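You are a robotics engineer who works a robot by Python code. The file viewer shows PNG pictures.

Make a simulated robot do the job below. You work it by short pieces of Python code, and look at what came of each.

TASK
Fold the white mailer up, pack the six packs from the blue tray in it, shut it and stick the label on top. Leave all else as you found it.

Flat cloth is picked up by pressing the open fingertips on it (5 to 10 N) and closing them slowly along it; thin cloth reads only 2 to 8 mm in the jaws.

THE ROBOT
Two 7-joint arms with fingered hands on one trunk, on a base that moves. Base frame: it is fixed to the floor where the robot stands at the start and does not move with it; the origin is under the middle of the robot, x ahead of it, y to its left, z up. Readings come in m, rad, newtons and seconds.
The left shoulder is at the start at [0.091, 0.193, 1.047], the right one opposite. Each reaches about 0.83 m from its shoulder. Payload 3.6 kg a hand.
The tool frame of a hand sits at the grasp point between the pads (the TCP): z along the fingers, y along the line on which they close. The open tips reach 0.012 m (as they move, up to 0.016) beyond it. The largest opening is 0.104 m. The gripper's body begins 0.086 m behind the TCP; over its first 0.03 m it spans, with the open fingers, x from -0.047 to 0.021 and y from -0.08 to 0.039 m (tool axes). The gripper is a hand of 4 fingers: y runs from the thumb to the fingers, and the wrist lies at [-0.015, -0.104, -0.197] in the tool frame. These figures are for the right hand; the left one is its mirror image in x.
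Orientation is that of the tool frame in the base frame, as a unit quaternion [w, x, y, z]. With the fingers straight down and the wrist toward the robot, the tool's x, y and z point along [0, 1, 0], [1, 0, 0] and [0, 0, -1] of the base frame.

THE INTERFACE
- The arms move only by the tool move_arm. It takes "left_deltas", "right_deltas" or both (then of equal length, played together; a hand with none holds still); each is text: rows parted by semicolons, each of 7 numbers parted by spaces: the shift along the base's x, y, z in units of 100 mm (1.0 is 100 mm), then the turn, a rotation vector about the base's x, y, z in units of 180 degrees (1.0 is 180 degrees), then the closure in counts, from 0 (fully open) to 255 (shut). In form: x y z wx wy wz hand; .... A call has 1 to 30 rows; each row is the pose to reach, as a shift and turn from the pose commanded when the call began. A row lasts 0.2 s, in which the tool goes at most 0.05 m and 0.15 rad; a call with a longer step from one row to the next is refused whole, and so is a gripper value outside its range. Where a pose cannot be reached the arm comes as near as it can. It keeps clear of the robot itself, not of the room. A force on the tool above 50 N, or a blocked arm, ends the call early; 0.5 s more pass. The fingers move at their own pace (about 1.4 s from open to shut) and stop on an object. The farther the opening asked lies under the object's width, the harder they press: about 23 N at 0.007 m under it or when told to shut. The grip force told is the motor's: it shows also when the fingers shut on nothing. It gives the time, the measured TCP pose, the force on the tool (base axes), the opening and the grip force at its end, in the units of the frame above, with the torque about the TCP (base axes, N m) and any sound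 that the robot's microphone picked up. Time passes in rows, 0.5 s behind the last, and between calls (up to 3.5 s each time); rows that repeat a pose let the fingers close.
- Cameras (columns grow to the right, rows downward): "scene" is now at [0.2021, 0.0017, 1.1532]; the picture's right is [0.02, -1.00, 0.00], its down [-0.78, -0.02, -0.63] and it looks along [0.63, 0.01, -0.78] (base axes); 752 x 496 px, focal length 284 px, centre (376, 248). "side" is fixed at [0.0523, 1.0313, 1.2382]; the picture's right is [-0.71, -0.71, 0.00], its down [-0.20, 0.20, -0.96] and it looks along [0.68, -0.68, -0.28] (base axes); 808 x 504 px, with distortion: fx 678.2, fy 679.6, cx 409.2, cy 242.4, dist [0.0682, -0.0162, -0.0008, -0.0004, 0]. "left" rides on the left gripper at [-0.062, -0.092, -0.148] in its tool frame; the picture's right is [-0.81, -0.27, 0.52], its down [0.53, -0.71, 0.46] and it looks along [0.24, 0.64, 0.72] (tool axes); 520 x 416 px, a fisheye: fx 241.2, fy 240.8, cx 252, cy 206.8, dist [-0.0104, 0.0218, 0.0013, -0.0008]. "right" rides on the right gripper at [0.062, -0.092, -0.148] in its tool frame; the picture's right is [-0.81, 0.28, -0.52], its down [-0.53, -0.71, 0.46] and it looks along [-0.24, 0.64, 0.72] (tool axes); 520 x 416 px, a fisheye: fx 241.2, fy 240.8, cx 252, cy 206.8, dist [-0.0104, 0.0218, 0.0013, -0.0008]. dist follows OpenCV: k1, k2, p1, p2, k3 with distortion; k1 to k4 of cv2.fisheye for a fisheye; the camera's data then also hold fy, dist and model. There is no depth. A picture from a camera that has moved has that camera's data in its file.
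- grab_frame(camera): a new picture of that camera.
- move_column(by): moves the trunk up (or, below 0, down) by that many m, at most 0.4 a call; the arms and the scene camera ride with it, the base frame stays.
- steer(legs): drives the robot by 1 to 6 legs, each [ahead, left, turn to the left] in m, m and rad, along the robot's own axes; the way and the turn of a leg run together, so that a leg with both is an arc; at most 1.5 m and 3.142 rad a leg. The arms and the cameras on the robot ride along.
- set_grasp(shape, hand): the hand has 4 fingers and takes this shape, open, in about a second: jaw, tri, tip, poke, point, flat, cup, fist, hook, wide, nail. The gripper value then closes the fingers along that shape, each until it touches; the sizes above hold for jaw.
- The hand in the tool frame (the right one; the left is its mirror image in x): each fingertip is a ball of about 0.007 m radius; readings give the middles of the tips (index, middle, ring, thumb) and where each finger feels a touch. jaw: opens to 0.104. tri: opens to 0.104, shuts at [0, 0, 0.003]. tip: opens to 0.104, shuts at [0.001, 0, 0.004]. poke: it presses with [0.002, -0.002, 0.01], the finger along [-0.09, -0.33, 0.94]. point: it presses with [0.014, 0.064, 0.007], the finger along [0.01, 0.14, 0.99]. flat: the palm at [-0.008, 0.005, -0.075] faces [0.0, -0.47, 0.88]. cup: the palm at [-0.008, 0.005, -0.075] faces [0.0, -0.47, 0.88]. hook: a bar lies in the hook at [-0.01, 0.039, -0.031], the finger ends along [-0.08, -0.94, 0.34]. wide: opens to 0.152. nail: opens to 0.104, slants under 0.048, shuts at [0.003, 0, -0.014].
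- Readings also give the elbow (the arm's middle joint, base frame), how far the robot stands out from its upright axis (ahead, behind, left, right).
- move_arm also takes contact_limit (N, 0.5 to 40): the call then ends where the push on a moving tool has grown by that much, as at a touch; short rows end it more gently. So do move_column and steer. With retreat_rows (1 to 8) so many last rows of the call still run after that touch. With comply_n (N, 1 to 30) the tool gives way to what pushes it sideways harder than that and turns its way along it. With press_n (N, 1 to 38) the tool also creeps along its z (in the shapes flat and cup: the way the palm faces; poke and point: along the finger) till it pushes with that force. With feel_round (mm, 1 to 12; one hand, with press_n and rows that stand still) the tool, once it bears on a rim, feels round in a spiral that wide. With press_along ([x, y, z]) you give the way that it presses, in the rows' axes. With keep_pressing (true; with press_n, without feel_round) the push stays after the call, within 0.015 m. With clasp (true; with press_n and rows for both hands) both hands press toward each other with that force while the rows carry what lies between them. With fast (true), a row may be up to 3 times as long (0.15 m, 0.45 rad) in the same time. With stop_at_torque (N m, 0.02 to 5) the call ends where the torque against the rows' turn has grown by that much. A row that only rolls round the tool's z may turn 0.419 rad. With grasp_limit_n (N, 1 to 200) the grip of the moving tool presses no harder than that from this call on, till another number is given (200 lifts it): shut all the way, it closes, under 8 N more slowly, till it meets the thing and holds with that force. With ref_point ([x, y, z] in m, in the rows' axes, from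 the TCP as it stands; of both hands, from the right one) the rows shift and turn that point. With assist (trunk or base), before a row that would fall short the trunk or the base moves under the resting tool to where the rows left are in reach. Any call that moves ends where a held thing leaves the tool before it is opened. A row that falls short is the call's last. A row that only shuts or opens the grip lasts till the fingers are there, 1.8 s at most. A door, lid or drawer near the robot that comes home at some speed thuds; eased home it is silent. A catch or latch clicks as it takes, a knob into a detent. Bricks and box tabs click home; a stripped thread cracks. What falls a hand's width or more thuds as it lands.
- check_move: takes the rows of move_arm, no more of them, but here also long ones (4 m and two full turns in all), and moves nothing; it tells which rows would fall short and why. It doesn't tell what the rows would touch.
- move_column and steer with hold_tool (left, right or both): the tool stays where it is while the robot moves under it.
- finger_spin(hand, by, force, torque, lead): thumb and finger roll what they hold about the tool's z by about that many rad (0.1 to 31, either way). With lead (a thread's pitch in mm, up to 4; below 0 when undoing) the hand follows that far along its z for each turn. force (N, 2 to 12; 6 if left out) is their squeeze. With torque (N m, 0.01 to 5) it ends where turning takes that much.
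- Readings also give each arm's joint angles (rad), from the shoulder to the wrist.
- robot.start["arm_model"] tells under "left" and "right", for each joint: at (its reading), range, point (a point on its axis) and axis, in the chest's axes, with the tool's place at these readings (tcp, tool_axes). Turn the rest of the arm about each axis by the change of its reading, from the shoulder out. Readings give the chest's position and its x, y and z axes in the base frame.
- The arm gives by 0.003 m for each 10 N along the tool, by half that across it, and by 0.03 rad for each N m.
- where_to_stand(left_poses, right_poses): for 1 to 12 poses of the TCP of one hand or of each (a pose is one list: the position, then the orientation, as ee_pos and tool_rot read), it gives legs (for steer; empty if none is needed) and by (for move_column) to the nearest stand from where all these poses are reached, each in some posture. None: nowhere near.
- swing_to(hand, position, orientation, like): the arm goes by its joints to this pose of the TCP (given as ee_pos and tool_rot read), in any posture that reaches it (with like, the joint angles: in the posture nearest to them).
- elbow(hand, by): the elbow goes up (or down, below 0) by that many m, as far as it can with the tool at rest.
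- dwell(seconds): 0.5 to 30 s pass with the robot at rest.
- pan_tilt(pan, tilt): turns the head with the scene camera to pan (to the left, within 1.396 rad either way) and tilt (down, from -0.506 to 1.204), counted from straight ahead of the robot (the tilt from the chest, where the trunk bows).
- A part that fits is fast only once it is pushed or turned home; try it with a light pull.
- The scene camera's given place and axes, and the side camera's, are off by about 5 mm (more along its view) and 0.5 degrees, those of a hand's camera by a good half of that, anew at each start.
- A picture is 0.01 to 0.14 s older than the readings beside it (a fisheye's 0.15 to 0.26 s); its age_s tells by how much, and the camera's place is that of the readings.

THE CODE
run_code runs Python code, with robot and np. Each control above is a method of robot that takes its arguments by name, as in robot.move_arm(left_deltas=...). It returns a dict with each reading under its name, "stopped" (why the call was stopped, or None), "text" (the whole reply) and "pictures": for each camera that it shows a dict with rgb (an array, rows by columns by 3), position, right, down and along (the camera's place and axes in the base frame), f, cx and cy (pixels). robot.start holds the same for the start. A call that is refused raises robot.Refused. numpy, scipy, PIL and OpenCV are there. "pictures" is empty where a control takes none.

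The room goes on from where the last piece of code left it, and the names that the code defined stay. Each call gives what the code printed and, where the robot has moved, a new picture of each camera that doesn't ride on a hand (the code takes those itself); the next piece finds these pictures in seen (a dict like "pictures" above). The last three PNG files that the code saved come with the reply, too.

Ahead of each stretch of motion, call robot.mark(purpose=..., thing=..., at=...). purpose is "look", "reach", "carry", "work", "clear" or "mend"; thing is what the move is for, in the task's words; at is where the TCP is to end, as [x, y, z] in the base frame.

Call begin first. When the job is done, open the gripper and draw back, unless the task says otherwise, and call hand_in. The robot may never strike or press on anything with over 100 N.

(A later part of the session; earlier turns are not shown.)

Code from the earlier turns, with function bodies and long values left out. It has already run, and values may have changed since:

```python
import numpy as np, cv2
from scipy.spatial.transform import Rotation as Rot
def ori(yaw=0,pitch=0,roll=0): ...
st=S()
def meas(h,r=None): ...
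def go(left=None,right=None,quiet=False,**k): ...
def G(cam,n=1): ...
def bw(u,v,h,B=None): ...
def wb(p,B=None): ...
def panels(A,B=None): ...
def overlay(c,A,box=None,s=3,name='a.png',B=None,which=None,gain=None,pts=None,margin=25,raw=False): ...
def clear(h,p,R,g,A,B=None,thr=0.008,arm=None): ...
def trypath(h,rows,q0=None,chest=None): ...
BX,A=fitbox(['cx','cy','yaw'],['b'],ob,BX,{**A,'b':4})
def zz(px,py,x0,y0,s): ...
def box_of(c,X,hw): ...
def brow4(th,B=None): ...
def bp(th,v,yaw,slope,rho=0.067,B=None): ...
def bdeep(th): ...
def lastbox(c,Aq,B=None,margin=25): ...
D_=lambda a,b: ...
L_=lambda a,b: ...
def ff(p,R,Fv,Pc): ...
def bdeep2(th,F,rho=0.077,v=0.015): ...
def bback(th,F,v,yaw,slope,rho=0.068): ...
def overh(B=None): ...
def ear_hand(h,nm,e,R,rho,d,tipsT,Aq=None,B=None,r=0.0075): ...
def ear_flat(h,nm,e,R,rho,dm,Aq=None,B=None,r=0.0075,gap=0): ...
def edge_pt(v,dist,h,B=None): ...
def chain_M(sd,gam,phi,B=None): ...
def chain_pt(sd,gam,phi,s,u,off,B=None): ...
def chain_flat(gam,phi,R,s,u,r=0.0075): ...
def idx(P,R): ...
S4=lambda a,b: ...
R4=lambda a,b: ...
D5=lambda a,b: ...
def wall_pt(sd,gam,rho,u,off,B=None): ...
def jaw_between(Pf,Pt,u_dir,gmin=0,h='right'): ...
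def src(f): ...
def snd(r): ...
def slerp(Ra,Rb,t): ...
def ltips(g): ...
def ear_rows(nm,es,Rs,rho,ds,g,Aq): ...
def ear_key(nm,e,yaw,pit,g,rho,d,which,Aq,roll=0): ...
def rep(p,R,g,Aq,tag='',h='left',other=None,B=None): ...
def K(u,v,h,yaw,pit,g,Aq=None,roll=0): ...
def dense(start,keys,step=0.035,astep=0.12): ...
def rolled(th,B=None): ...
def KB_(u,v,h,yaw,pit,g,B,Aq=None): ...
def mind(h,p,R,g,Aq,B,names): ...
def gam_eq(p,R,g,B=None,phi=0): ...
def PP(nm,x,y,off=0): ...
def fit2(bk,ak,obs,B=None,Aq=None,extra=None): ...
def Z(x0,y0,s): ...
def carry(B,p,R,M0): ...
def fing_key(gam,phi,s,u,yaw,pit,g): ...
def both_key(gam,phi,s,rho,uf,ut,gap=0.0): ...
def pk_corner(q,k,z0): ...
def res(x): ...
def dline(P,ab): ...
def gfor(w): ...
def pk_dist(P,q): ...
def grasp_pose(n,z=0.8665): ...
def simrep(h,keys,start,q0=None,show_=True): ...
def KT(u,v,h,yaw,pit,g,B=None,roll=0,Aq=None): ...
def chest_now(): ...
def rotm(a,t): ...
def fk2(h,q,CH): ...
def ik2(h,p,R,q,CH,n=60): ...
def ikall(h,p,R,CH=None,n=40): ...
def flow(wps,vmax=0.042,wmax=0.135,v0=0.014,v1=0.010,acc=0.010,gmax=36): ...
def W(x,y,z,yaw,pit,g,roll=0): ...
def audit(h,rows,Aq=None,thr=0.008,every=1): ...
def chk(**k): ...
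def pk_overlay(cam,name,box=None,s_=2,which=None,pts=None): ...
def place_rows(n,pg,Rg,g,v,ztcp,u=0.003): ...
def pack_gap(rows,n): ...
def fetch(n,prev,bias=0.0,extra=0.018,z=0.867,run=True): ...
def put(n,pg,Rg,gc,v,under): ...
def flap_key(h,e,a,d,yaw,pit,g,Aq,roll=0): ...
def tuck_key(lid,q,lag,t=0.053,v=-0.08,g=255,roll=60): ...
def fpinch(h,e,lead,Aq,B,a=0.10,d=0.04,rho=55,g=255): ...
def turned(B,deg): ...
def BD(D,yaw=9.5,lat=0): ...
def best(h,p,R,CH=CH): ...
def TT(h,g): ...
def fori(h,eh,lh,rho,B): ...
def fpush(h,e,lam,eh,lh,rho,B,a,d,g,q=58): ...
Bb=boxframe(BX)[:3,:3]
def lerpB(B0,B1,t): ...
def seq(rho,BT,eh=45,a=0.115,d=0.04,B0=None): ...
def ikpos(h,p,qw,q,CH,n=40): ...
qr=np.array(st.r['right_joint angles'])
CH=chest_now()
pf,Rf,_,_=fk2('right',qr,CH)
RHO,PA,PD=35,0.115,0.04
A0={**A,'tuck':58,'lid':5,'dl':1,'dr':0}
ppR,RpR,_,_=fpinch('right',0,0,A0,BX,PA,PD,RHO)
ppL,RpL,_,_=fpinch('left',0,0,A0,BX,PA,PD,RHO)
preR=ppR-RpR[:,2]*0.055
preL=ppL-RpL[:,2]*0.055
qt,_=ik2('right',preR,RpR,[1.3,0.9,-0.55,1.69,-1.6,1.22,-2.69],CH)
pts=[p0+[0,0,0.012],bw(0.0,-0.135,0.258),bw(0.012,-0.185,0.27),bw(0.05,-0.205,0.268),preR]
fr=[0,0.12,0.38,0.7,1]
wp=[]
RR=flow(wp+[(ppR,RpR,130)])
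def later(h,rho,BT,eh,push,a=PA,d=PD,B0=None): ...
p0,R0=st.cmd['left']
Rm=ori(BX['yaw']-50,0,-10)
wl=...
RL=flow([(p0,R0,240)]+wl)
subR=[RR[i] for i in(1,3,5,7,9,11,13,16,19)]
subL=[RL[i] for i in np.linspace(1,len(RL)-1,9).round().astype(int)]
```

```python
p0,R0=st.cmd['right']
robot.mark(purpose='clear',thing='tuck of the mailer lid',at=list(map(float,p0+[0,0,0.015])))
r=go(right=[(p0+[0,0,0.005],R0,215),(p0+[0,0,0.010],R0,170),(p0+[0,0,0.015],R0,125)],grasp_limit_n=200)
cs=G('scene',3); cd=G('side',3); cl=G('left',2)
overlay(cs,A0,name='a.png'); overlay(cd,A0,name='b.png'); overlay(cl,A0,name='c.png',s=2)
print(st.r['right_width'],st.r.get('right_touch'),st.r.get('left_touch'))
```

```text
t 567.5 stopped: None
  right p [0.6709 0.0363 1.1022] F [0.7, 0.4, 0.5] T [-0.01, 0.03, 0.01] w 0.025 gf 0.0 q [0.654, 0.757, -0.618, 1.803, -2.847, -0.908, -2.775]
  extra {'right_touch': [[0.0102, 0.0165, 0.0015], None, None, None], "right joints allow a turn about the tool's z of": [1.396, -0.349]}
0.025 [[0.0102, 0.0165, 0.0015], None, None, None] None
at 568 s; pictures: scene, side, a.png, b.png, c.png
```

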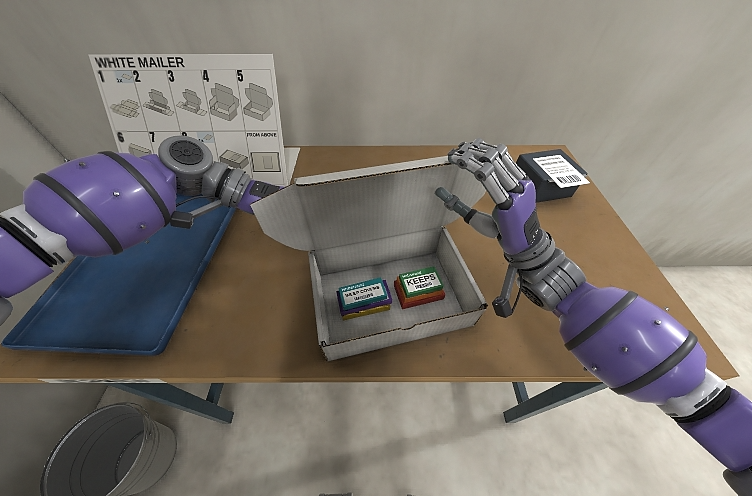

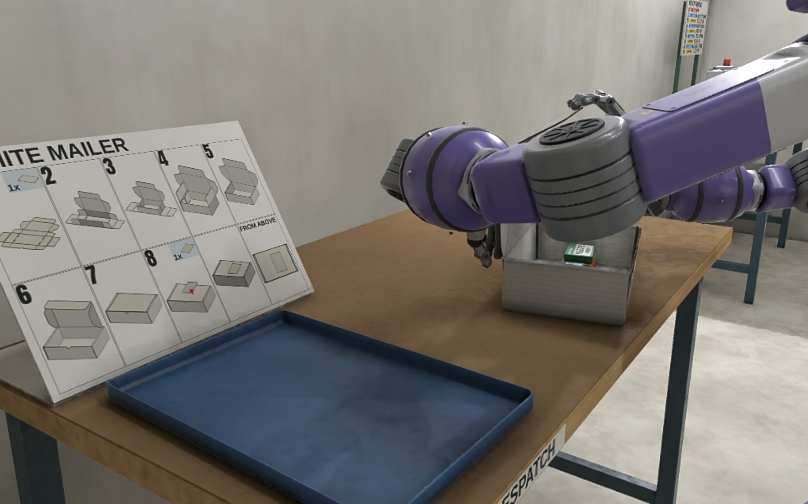

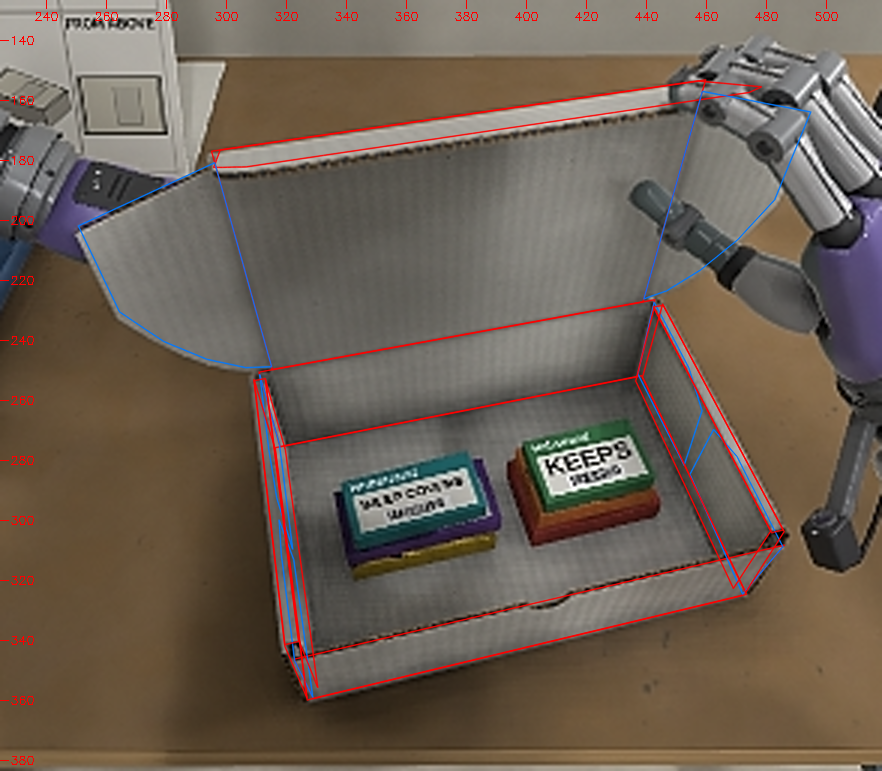

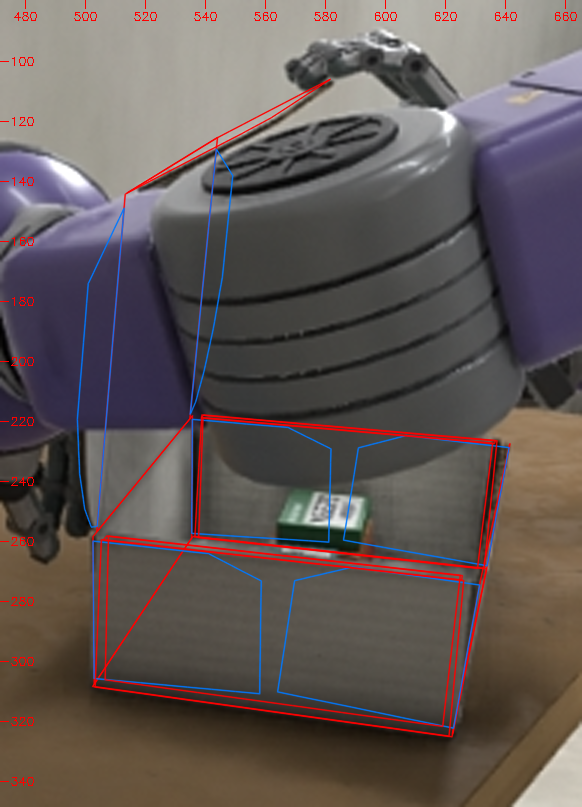

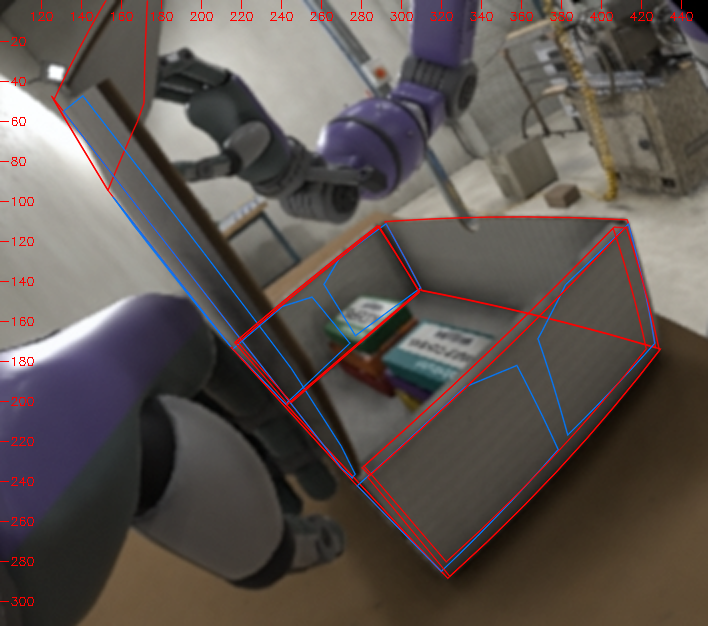

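```python
A0={**A,'tuck':60,'lid':6,'dl':3.5,'dr':0}
ppR,RpR,_,_=fpinch('right',0,0,A0,BX,PA,PD,RHO); ppL,RpL,_,_=fpinch('left',3.5,0,A0,BX,PA,PD,RHO)
preR=ppR-RpR[:,2]*0.055; preL=ppL-RpL[:,2]*0.055
wp2=[(st.cmd['right'][0],st.cmd['right'][1],110),(wp[1][0]+[0,0,0.003],wp[1][1],110)]+wp[2:4]+[(preR,RpR,130),(ppR,RpR,150)]
RR=flow(wp2); RL=flow([(*st.cmd['left'],240)]+wl[:3]+[(preL,RpL,130),(ppL,RpL,150)])
RL=[(*st.cmd['left'],240)]*(len(RR)-len(RL))+RL
print(len(RR),len(RL))
if chk(left=RL,right=RR):
    robot.mark(purpose='reach',thing='dust flaps of the mailer',at=list(map(float,ppR)))
    r=go(left=RL,right=RR)
    cs=G('scene',3); cl=G('left',2); cr=G('right',2)
    overlay(cs,A0,name='a.png'); overlay(cl,A0,name='b.png',s=2); overlay(cr,A0,name='c.png',s=2)
```

```text
20 20
CHECK: every row is in reach
t 572.8 stopped: None
  left p [0.6175 0.2773 1.0464] F [0.1, -0.4, -0.1] T [0.01, -0.01, 0.04] w 0.0421 gf 0.0 q [1.648, 1.356, -1.367, 2.45, 0.705, -0.967, 1.848]
  right p [ 0.7558 -0.0201  1.0474] F [-0.4, -0.2, 0.0] T [0.01, 0.03, 0.03] w 0.0413 gf 0.0 q [1.517, 1.054, -1.073, 1.778, -1.518, 0.838, -2.634]
  extra {"left joints allow a turn about the tool's z of": [0.698, -1.571], "right joints allow a turn about the tool's z of": [2.793, -0.175]}
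at 573 s; pictures: scene, side, a.png, b.png, c.png
```

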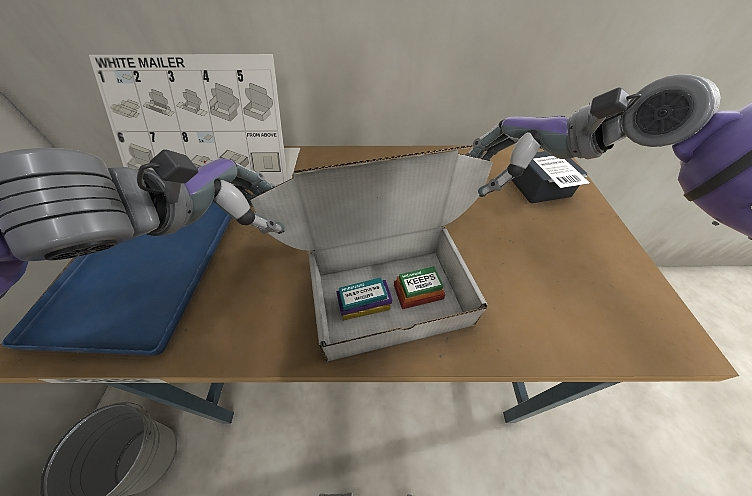

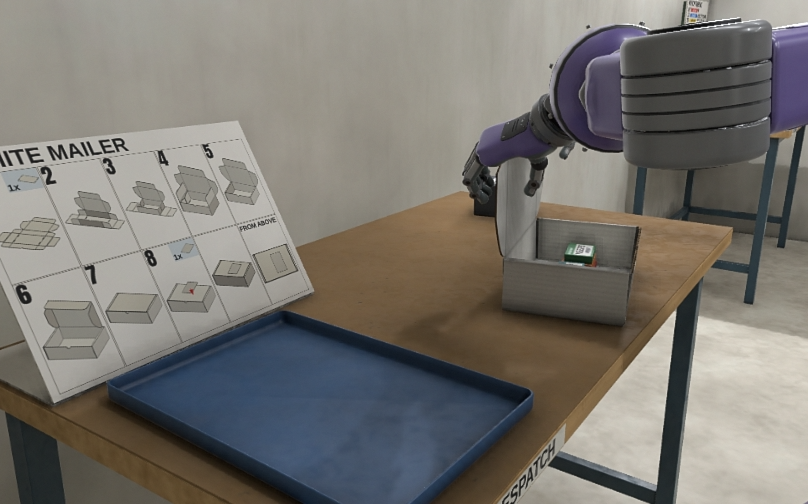

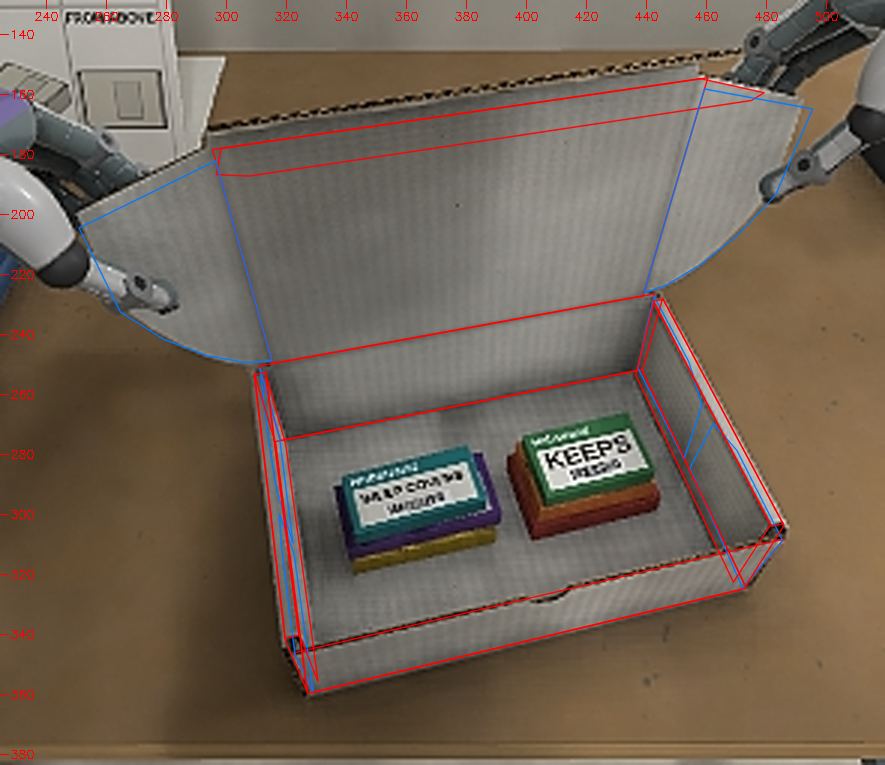

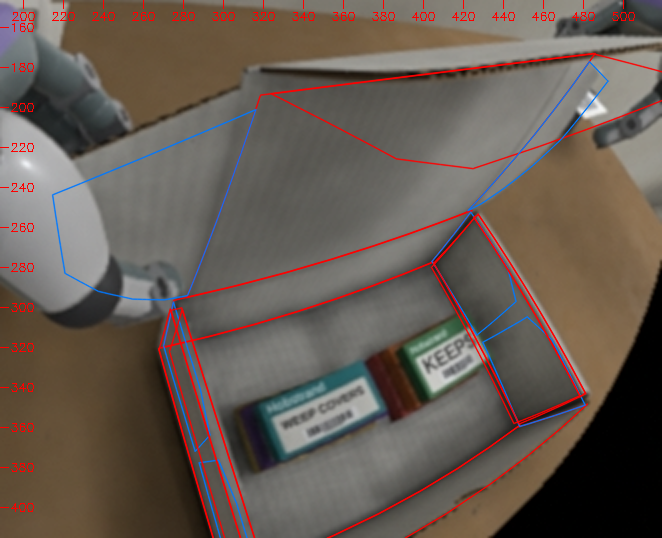

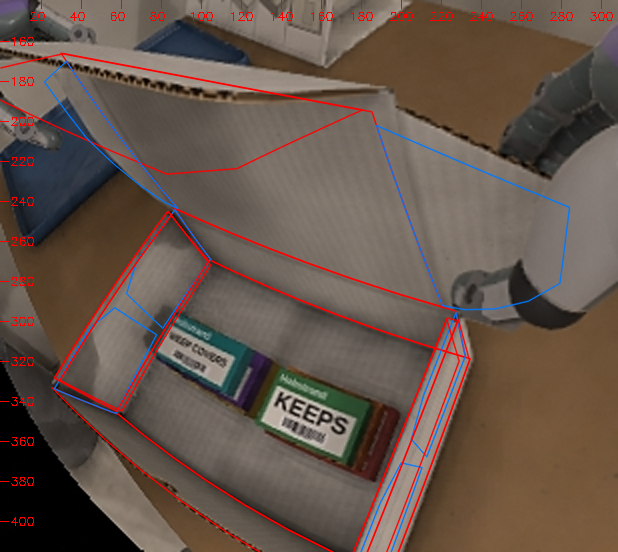

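```python
A1={**A0,'lid':0.5,'tuck':52,'dl':1,'dr':0}
overlay(cs,A1,name='a.png'); overlay(cl,A1,name='b.png',s=2); overlay(cr,A1,name='c.png',s=2)
```

```text
at 573 s; pictures: a.png, b.png, c.png
```

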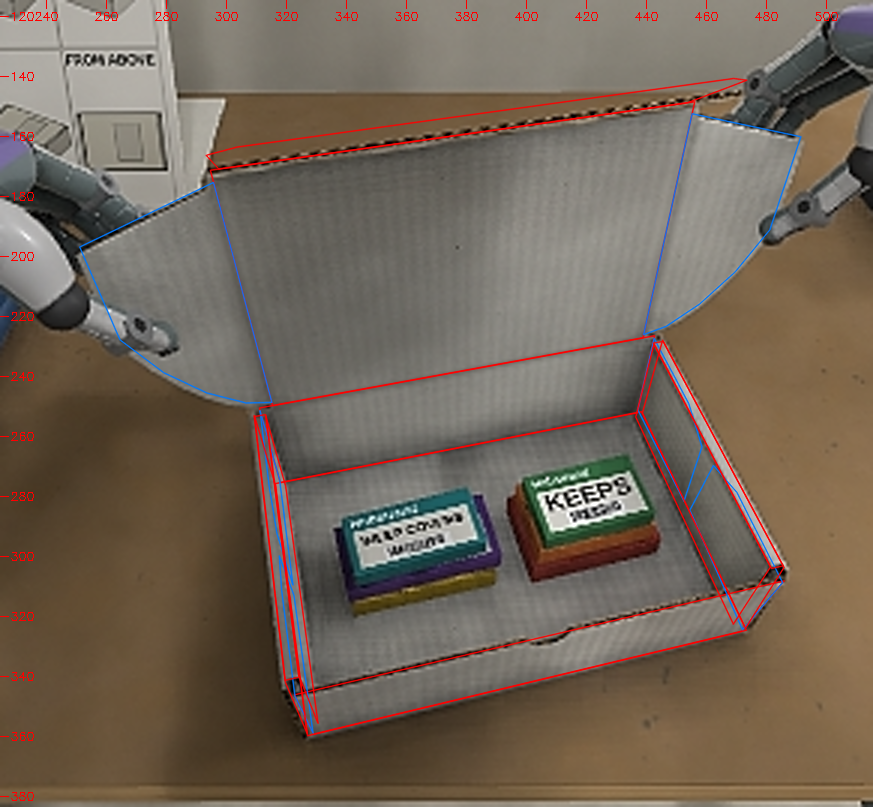

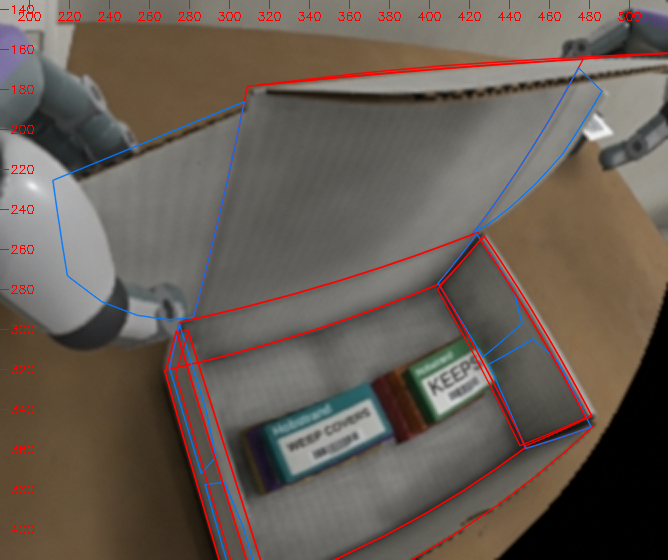

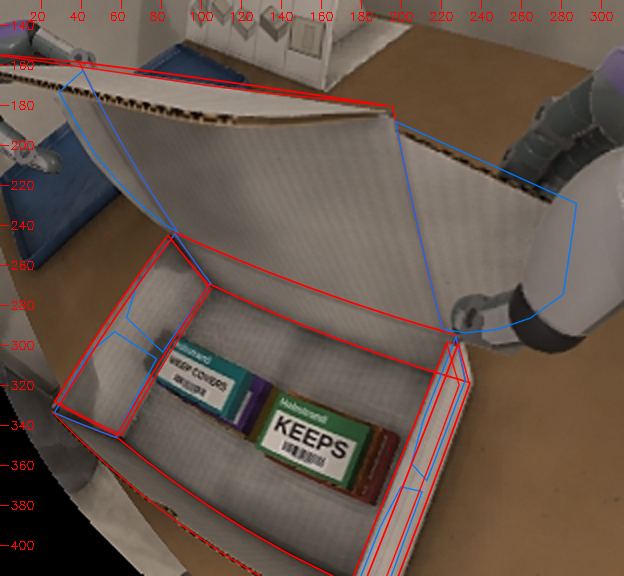

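```python
A=dict(A); A.update(lid=1.5,tuck=56,dl=1,dr=0); B0=dict(BX); BT=BD(0.515)
def both(f): return [f('left'),f('right')]
rows={h:[] for h in('left','right')}
for h in rows:
    p1,R1,_,_=fpinch(h,0.5,0,A,BX,PA,PD,RHO); p0,R0=st.cmd[h]
    rows[h]=[((p0+p1)/2,slerp(R0,R1,.5),185),(p1,R1,220),(p1,R1,255)]
robot.mark(purpose='reach',thing='dust flaps of the mailer',at=list(map(float,p1)))
r=go(left=rows['left'],right=rows['right'],grasp_limit_n=200)
for h in rows: print(h,st.r[h+'_width'],st.r[h+'_gripper_force'],st.r.get(h+'_touch'),st.r[h+'_fingertips'])
def sm(t): t=np.clip(t,0,1); return t*t*(3-2*t)
def twist(h,t): return fpinch(h,50*t,-5*t,{**A,'lid':1.5+11.5*sm(t*1.3)},lerpB(B0,BT,sm(t*1.05)),PA,PD,RHO)
```

```text
t 576.1 stopped: None
  left p [0.6291 0.282  1.0459] F [-0.7, -0.6, -0.9] T [-0.01, -0.11, -0.02] w 0.0 gf 23.3 q [1.684, 1.339, -1.354, 2.346, 0.918, -0.915, 1.679]
  right p [ 0.7642 -0.0154  1.0473] F [0.9, 0.7, -0.2] T [-0.05, -0.08, -0.01] w 0.0003 gf 22.7 q [1.566, 0.995, -1.089, 1.705, -1.518, 0.934, -2.602]
  extra {'left_touch': [[-0.0047, -0.0004, 0.0045], [0.0097, -0.0006, 0.0021], [0.0269, -0.0024, -0.0004], [-0.0003, -0.0027, 0.0021]], 'right_touch': [[0.0112, 0.0013, 0.0033], [-0.0104, -0.0005, 0.0031], [-0.0271, -0.0006, 0.0004], [0.0003, -0.0021, 0.0015]], "left joints allow a turn about the tool's z of": [0.524, -1.745], "right joints allow a turn about the tool's z of": [2.443, -0.175]}
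left 0.0 23.3 [[-0.0047, -0.0004, 0.0045], [0.0097, -0.0006, 0.0021], [0.0269, -0.0024, -0.0004], [-0.0003, -0.0027, 0.0021]] [[-0.0052, 0.0042, 0.0033], [0.0103, 0.0039, 0.0029], [0.0273, 0.0026, 0.0], [-0.0004, -0.0077, 0.0023]]
right 0.0003 22.7 [[0.0112, 0.0013, 0.0033], [-0.0104, -0.0005, 0.0031], [-0.0271, -0.0006, 0.0004], [0.0003, -0.0021, 0.0015]] [[0.0097, 0.0052, 0.0034], [-0.0113, 0.0046, 0.0032], [-0.0272, 0.0042, 0.0004], [0.0021, -0.0068, 0.002]]
at 576 s; pictures: scene, side
```

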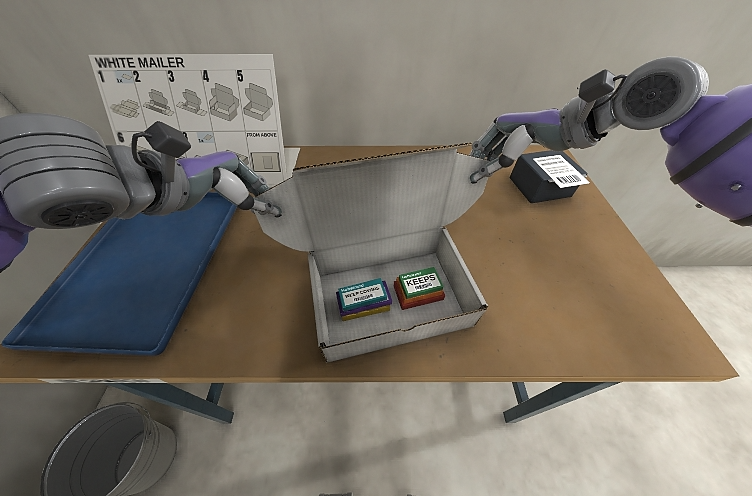

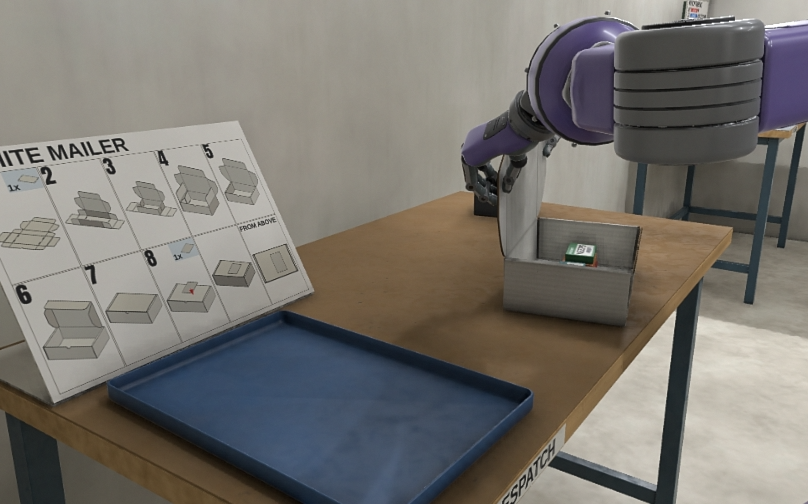

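```python
ts=np.linspace(0,1,19)[1:]
TW={h:[twist(h,t)[:3] for t in ts] for h in('left','right')}
print(max(np.linalg.norm(TW['left'][i+1][0]-TW['left'][i][0]) for i in range(17)))
if chk(left=TW['left'],right=TW['right']):
    n=10
    robot.mark(purpose='work',thing='dust flaps of the mailer (fold in)',at=list(map(float,TW['right'][n-1][0])))
    r=go(left=TW['left'][:n],right=TW['right'][:n]); snd(r)
    t=ts[n-1]; Aq={**twist('left',t)[3],'dr':50*t}; Bq=lerpB(B0,BT,sm(t*1.05)); print(Aq,Bq)
    cs=G('scene',3); cl=G('left',2); cr=G('right',2)
    overlay(cs,Aq,B=Bq,name='a.png'); overlay(cl,Aq,B=Bq,name='b.png',s=2); overlay(cr,Aq,B=Bq,name='c.png',s=2)
```

```text
0.008492412897355597
CHECK: every row is in reach
t 578.7 stopped: None
  left p [0.6804 0.2822 1.0449] F [-3.5, 5.2, 4.5] T [0.04, 0.18, -0.18] w 0.0 gf 23.0 q [1.627, 1.155, -1.379, 2.33, 0.459, -1.155, 2.091]
  right p [ 0.7655 -0.027   1.0475] F [-0.1, -2.9, 3.5] T [-0.11, -0.08, 0.16] w 0.0014 gf 22.9 q [1.395, 1.108, -1.056, 2.136, -2.47, 0.934, -1.466]
  extra {'left_touch': [[-0.0052, 0.0018, 0.0024], [0.01, -0.0004, 0.0023], [0.0267, -0.0017, -0.0016], [0.0004, -0.0029, 0.0032]], 'right_touch': [[0.0014, 0.0029, 0.0017], [-0.0101, 0.002, 0.0016], [-0.0271, 0.0007, -0.0002], [-0.0008, -0.0011, 0.003]], "left joints allow a turn about the tool's z of": [6.283, -1.396], "right joints allow a turn about the tool's z of": [5.236, -0.698]}
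  SOUND: []
{'f': 85.6953858297022, 'b': 87.23026761237654, 'efl': 90, 'efr': 90, 'ebl': 90, 'ebr': 90, 'sl': 90, 'sr': 90, 'tl': 180, 'tr': 180, 'lid': np.float64(10.83093278463649), 'dl': np.float64(27.77777777777778), 'dr': np.float64(27.77777777777778), 'tuck': 56} {'cx': np.float64(0.6720728911393197), 'cy': np.float64(0.11325129998911207), 'yaw': np.float64(15.0713330951797), 'z': np.float64(0.852)}
at 579 s; pictures: scene, side, a.png, b.png, c.png
```

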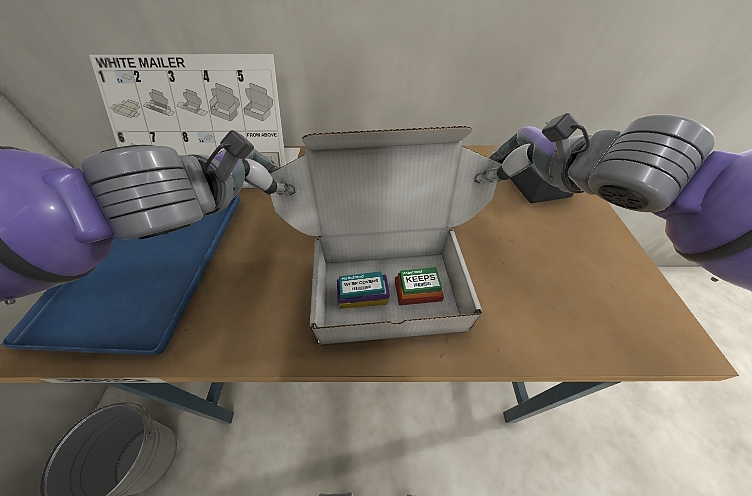

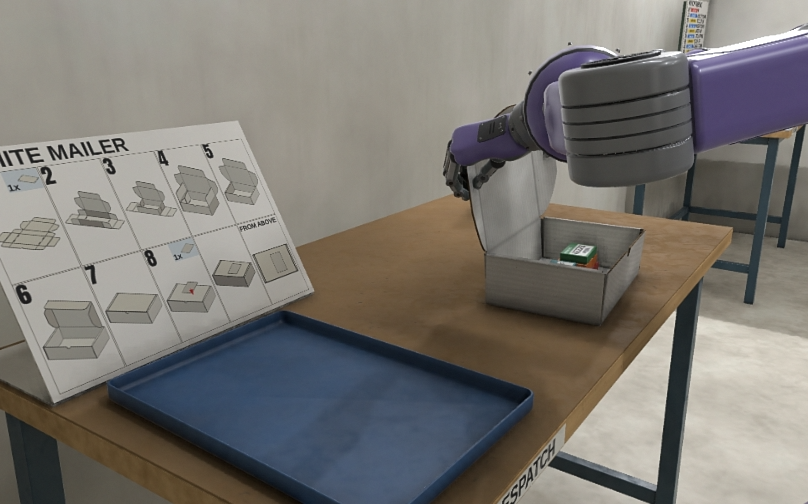

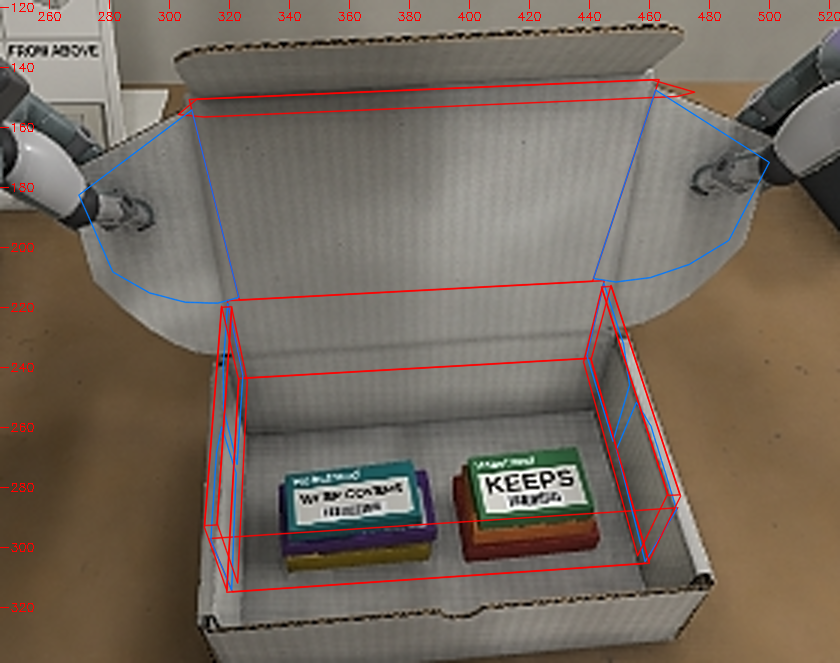

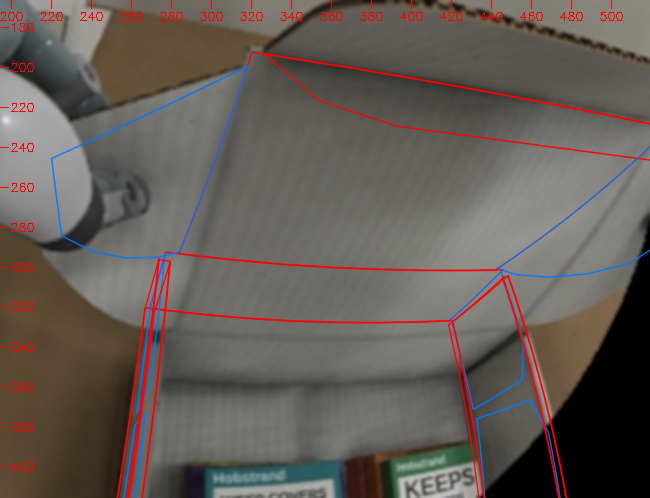

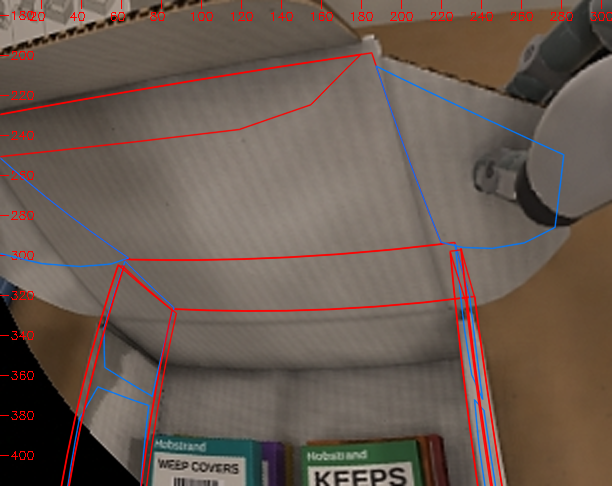

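```python
Aq={**A,'lid':-12,'dl':27,'dr':27}; Bq={**Bq,'cx':Bq['cx']-0.043,'cy':Bq['cy']-0.012}
overlay(cs,Aq,B=Bq,name='a.png',s=4); overlay(cl,Aq,B=Bq,name='b.png',s=2); overlay(cr,Aq,B=Bq,name='c.png',s=2); print(lastbox(cs,Aq,Bq),lastbox(cl,Aq,Bq),lastbox(cr,Aq,Bq))
```

```text
(244, 95) (196, 118) (0, 128)
at 579 s; pictures: a.png, b.png, c.png
```

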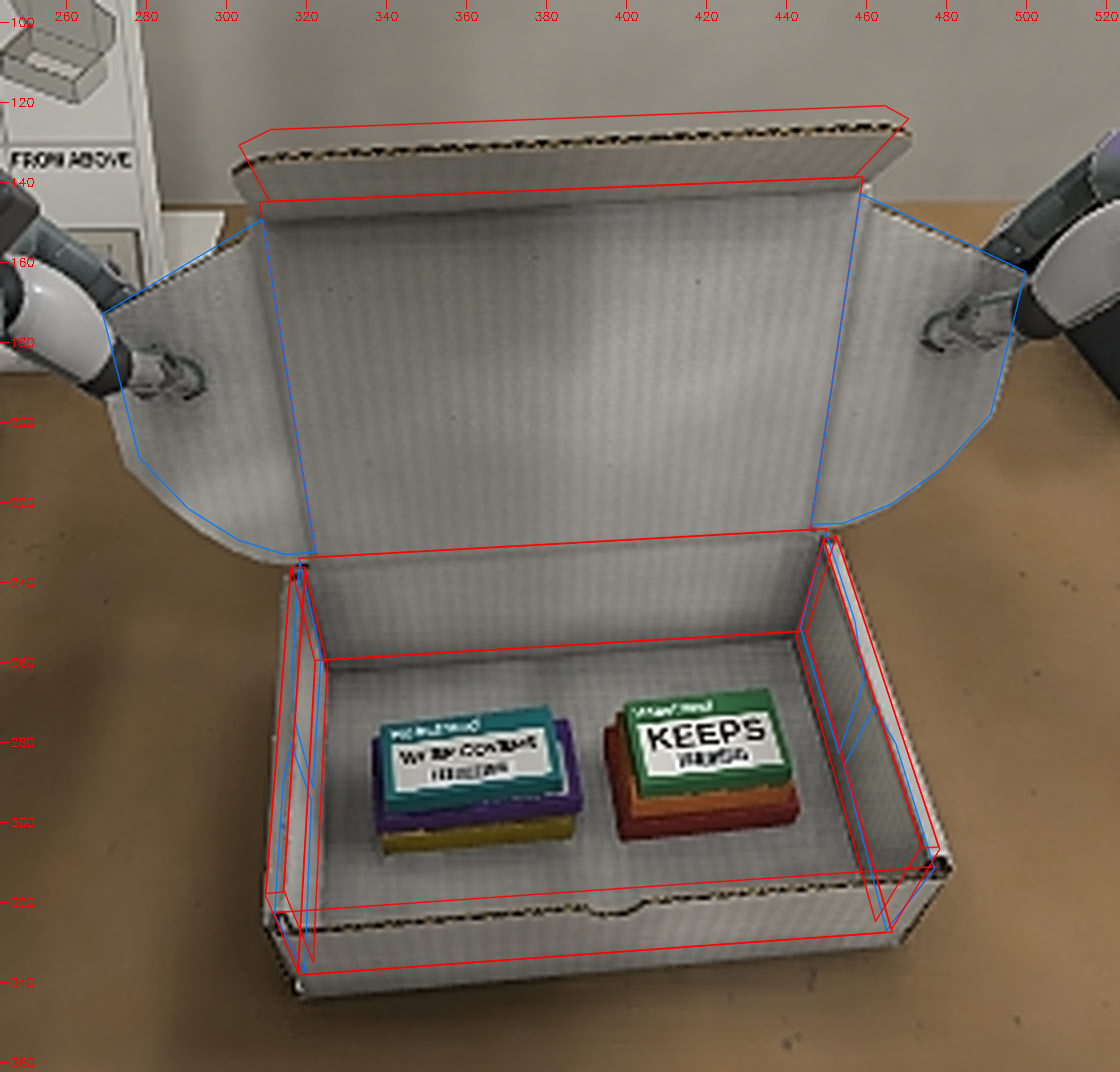

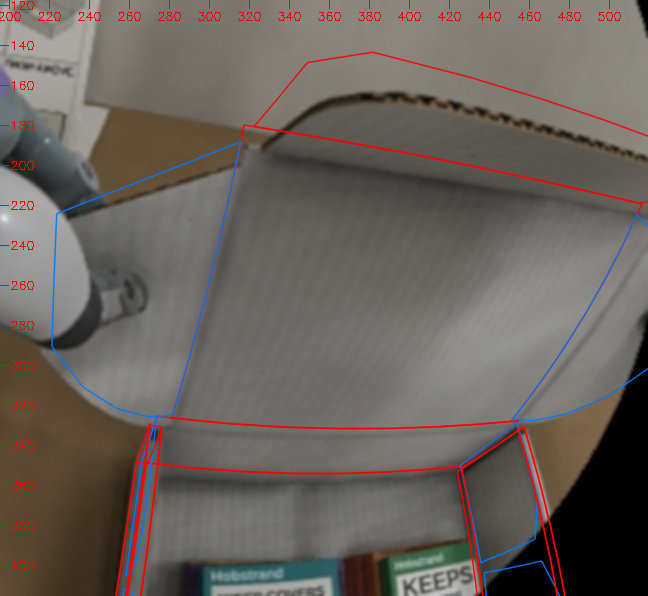

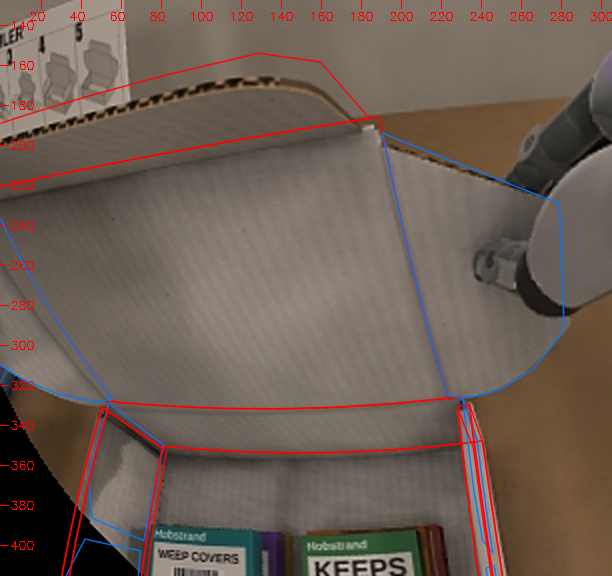

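```python
z4=lambda x,y:(244+x/4-0.5+0.125,95+y/4-0.5+0.125)
zl=lambda x,y:(196+x/2-0.25,118+y/2-0.25); zr=lambda x,y:(0+x/2-0.25,128+y/2-0.25)
print(Z(244,95,4)(299,997),z4(299,997))
z4=Z(244,95,4); zl=Z(196,118,2); zr=Z(0,128,2)
obs=[(cs,z4(299,997),PP('floor',-0.0863,0.1331)),(cs,z4(900,947),PP('floor',-0.0863,-0.1331)),
(cs,z4(259,214),PP('lid',0.1687,0.1214)),(cs,z4(864,187),PP('lid',0.1687,-0.1214)),(cs,z4(103,318),PP('dl',0.138,0.069)),(cs,z4(1024,275),PP('dr',0.138,-0.069)),
(cl,zl(247,145),PP('lid',0.1687,0.1214)),(cr,zr(373,126),PP('lid',0.1687,-0.1214)),(cs,z4(126,465),PP('dl',0.075,0.069))]
Bn,An=fit2(['cx','cy','yaw'],['lid','dl','dr'],obs,Bq,Aq)
overlay(cs,An,B=Bn,name='a.png',s=4); overlay(cl,An,B=Bn,name='b.png',s=2); overlay(cr,An,B=Bn,name='c.png',s=2)
for h,nm in(('left','dl'),('right','dr')):
    p,R=meas(h); M=panels(An,Bn)[nm][0]; T=p+np.array(st.r[h+'_fingertips'])@R.T
    print(h,((T-M[:3,3])@M[:3,:3]).round(4).tolist(),'cmd pt',((st.cmd[h][0]+st.cmd[h][1][:,2]*0.0035-M[:3,3])@M[:3,:3]).round(4),'meas pt',((p+R[:,2]*0.0035-M[:3,3])@M[:3,:3]).round(4))
```

```text
(318.25, 343.75) (318.375, 343.875)
{'cx': 0.6209, 'cy': 0.0979, 'yaw': 15.8458} {'lid': -11.9, 'dl': 16.5, 'dr': 21.0} res [ 0.6  0.2  0.2 -0.2 -1.   0.6  0.4 -0.2 -2.9  0.6  1.5 -0.1 -1.5 -2.5  1.3  0.7  0.8 -0.5]
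left [[0.1181, 0.0363, -0.0049], [0.1081, 0.0468, -0.0066], [0.0993, 0.0625, -0.0063], [0.1129, 0.0388, 0.0063]] cmd pt [ 0.1129  0.0362 -0.0024] meas pt [ 0.1135  0.0392 -0.0007]
right [[0.1191, -0.039, -0.007], [0.1106, -0.0469, -0.0079], [0.1004, -0.0619, -0.0089], [0.1151, -0.0408, 0.0047]] cmd pt [ 0.1119 -0.0373 -0.0014] meas pt [ 0.1154 -0.0389 -0.0005]
at 579 s; pictures: a.png, b.png, c.png
```

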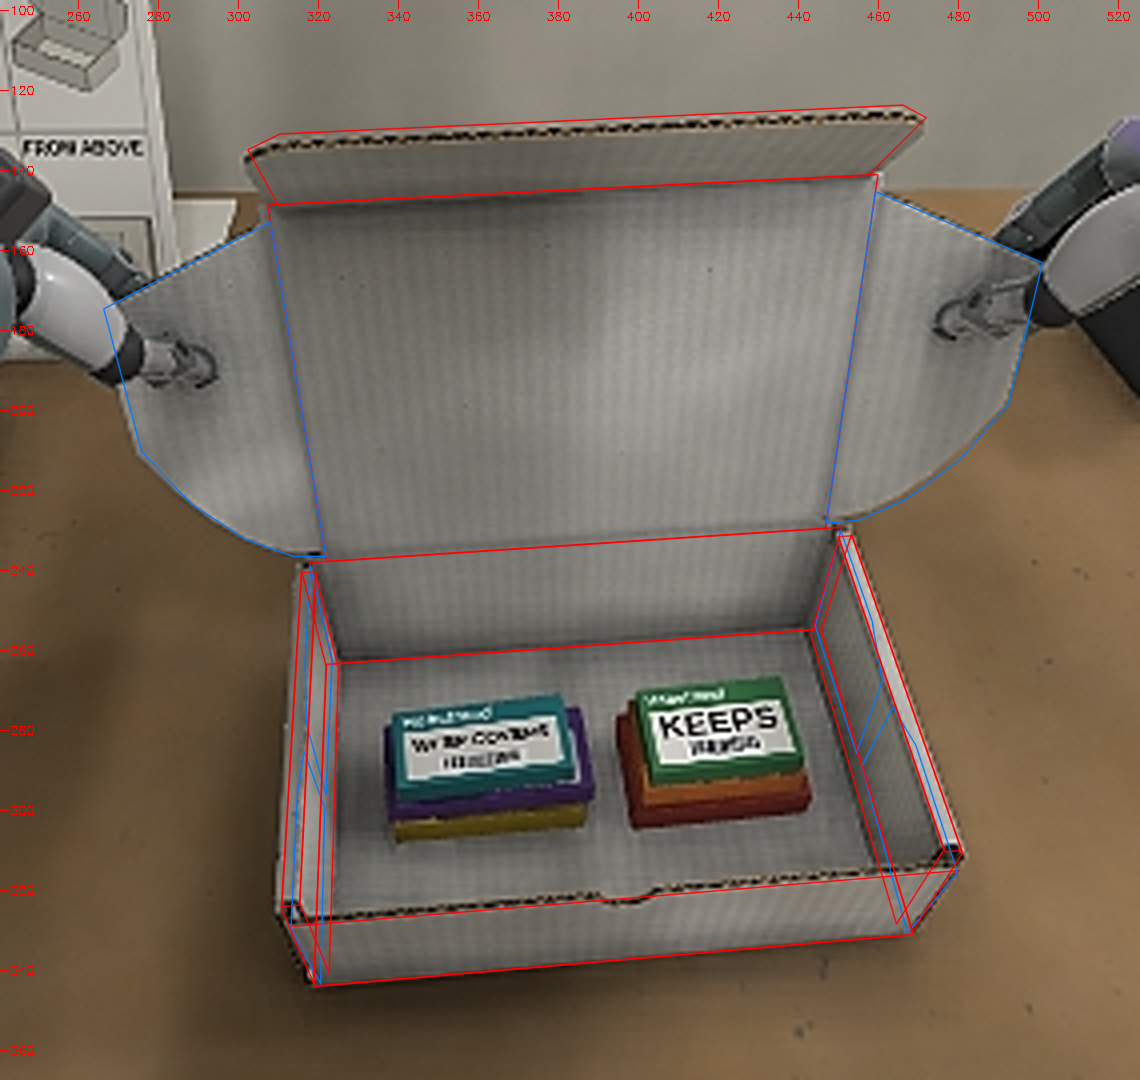

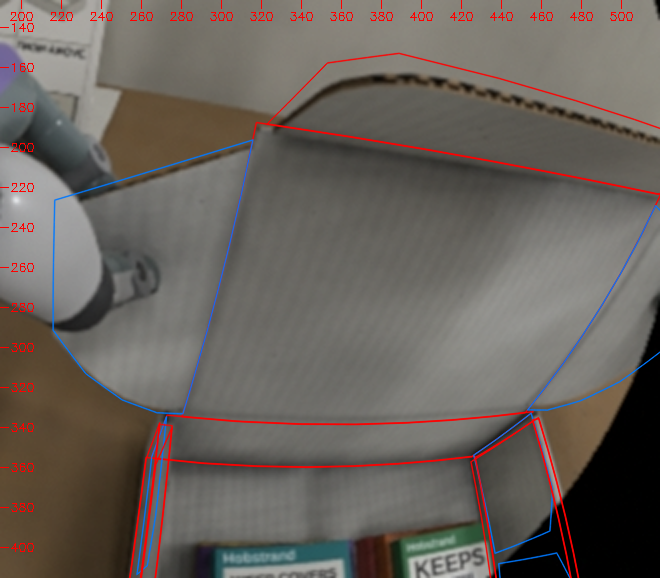

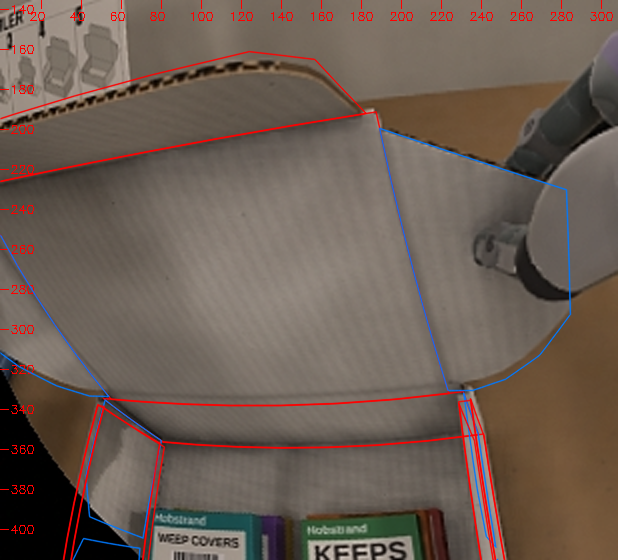

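```python
BX=Bn; A=An; A['tuck']=60; B1=dict(Bn); BT=BD(0.51)
PA,PD=0.114,0.039
def pin(h,e,lam,eh,lh,B,dz=0,a=None,d=None,rho=RHO,g=255):
    nm='dl' if h=='left' else 'dr'; sy=1 if h=='left' else -1
    P=(panels({**A,nm:e,'lid':lam},B)[nm][0]@[a or PA,sy*(d or PD),0,1])[:3]; R=fori(h,eh,lh,rho,B)
    return P-R[:,2]*0.0035+[0,0,dz],R,g
n=12; T2={}
for h,e0 in(('left',20),('right',23)):
    off=st.cmd[h][0]-pin(h,e0,-12,25,10.8,B1)[0]; print(h,off.round(4))
    T2[h]=[]
    for i in range(1,n+1):
        t=i/n; p,R,g=pin(h,e0+(56-e0)*t,-12+5*t,25+20*min(1,t*1.25),10.8-3*t,lerpB(B1,BT,sm(t*1.02)),dz=0.003*min(1,t*6))
        T2[h].append((p+off*max(0,1-t*6),R,g))
print([ (r_[0].round(3)) for r_ in T2['left']])
if chk(left=T2['left'],right=T2['right']):
    robot.mark(purpose='work',thing='dust flaps of the mailer (fold in)',at=list(map(float,T2['right'][-1][0])))
    r=go(left=T2['left'],right=T2['right']); snd(r)
    Aq={**A,'lid':-7,'dl':55,'dr':55}; Bq=dict(BT)
    cs=G('scene',3); cl=G('left',2); cr=G('right',2)
    overlay(cs,Aq,B=Bq,name='a.png',s=4); overlay(cl,Aq,B=Bq,name='b.png',s=2); overlay(cr,Aq,B=Bq,name='c.png',s=2); print(lastbox(cs,Aq,Bq),lastbox(cl,Aq,Bq),lastbox(cr,Aq,Bq))
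```

```text
left [ 0.005   0.0001 -0.0024]
right [ 0.0021  0.0012 -0.0029]
[array([0.68 , 0.279, 1.047]), array([0.681, 0.279, 1.05 ]), array([0.688, 0.279, 1.051]), array([0.696, 0.279, 1.051]), array([0.706, 0.28 , 1.052]), array([0.717, 0.281, 1.052]), array([0.727, 0.281, 1.052]), array([0.737, 0.282, 1.053]), array([0.745, 0.282, 1.053]), array([0.751, 0.281, 1.053]), array([0.754, 0.28 , 1.053]), array([0.754, 0.279, 1.053])]
CHECK: every row is in reach
t 581.4 stopped: None
  left p [0.7545 0.2797 1.0507] F [-2.2, 7.5, -0.5] T [0.02, -0.01, 0.03] w 0.0 gf 22.5 q [1.682, 0.874, -1.347, 2.059, 0.503, -1.398, 2.204]
  right p [ 0.8039 -0.0087  1.0557] F [1.4, -5.8, -0.8] T [-0.02, 0.02, -0.11] w 0.0009 gf 22.8 q [1.48, 0.813, -1.086, 2.054, -2.7, 1.478, -1.084]
  extra {'left_touch': [[-0.0058, 0.001, 0.0039], [0.0097, -0.0012, 0.0037], [0.0255, -0.0038, -0.0007], [-0.0003, -0.0033, 0.0025]], 'right_touch': [[0.0077, 0.0032, 0.0039], [-0.0098, 0.0001, 0.0028], [-0.0269, -0.003, -0.0013], [-0.0002, -0.0012, 0.0025]], "left joints allow a turn about the tool's z of": [6.283, -1.396], "right joints allow a turn about the tool's z of": [5.411, -2.618]}
  SOUND: []
(264, 83) (146, 154) (0, 162)
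at 582 s; pictures: scene, side, a.png, b.png, c.png
```

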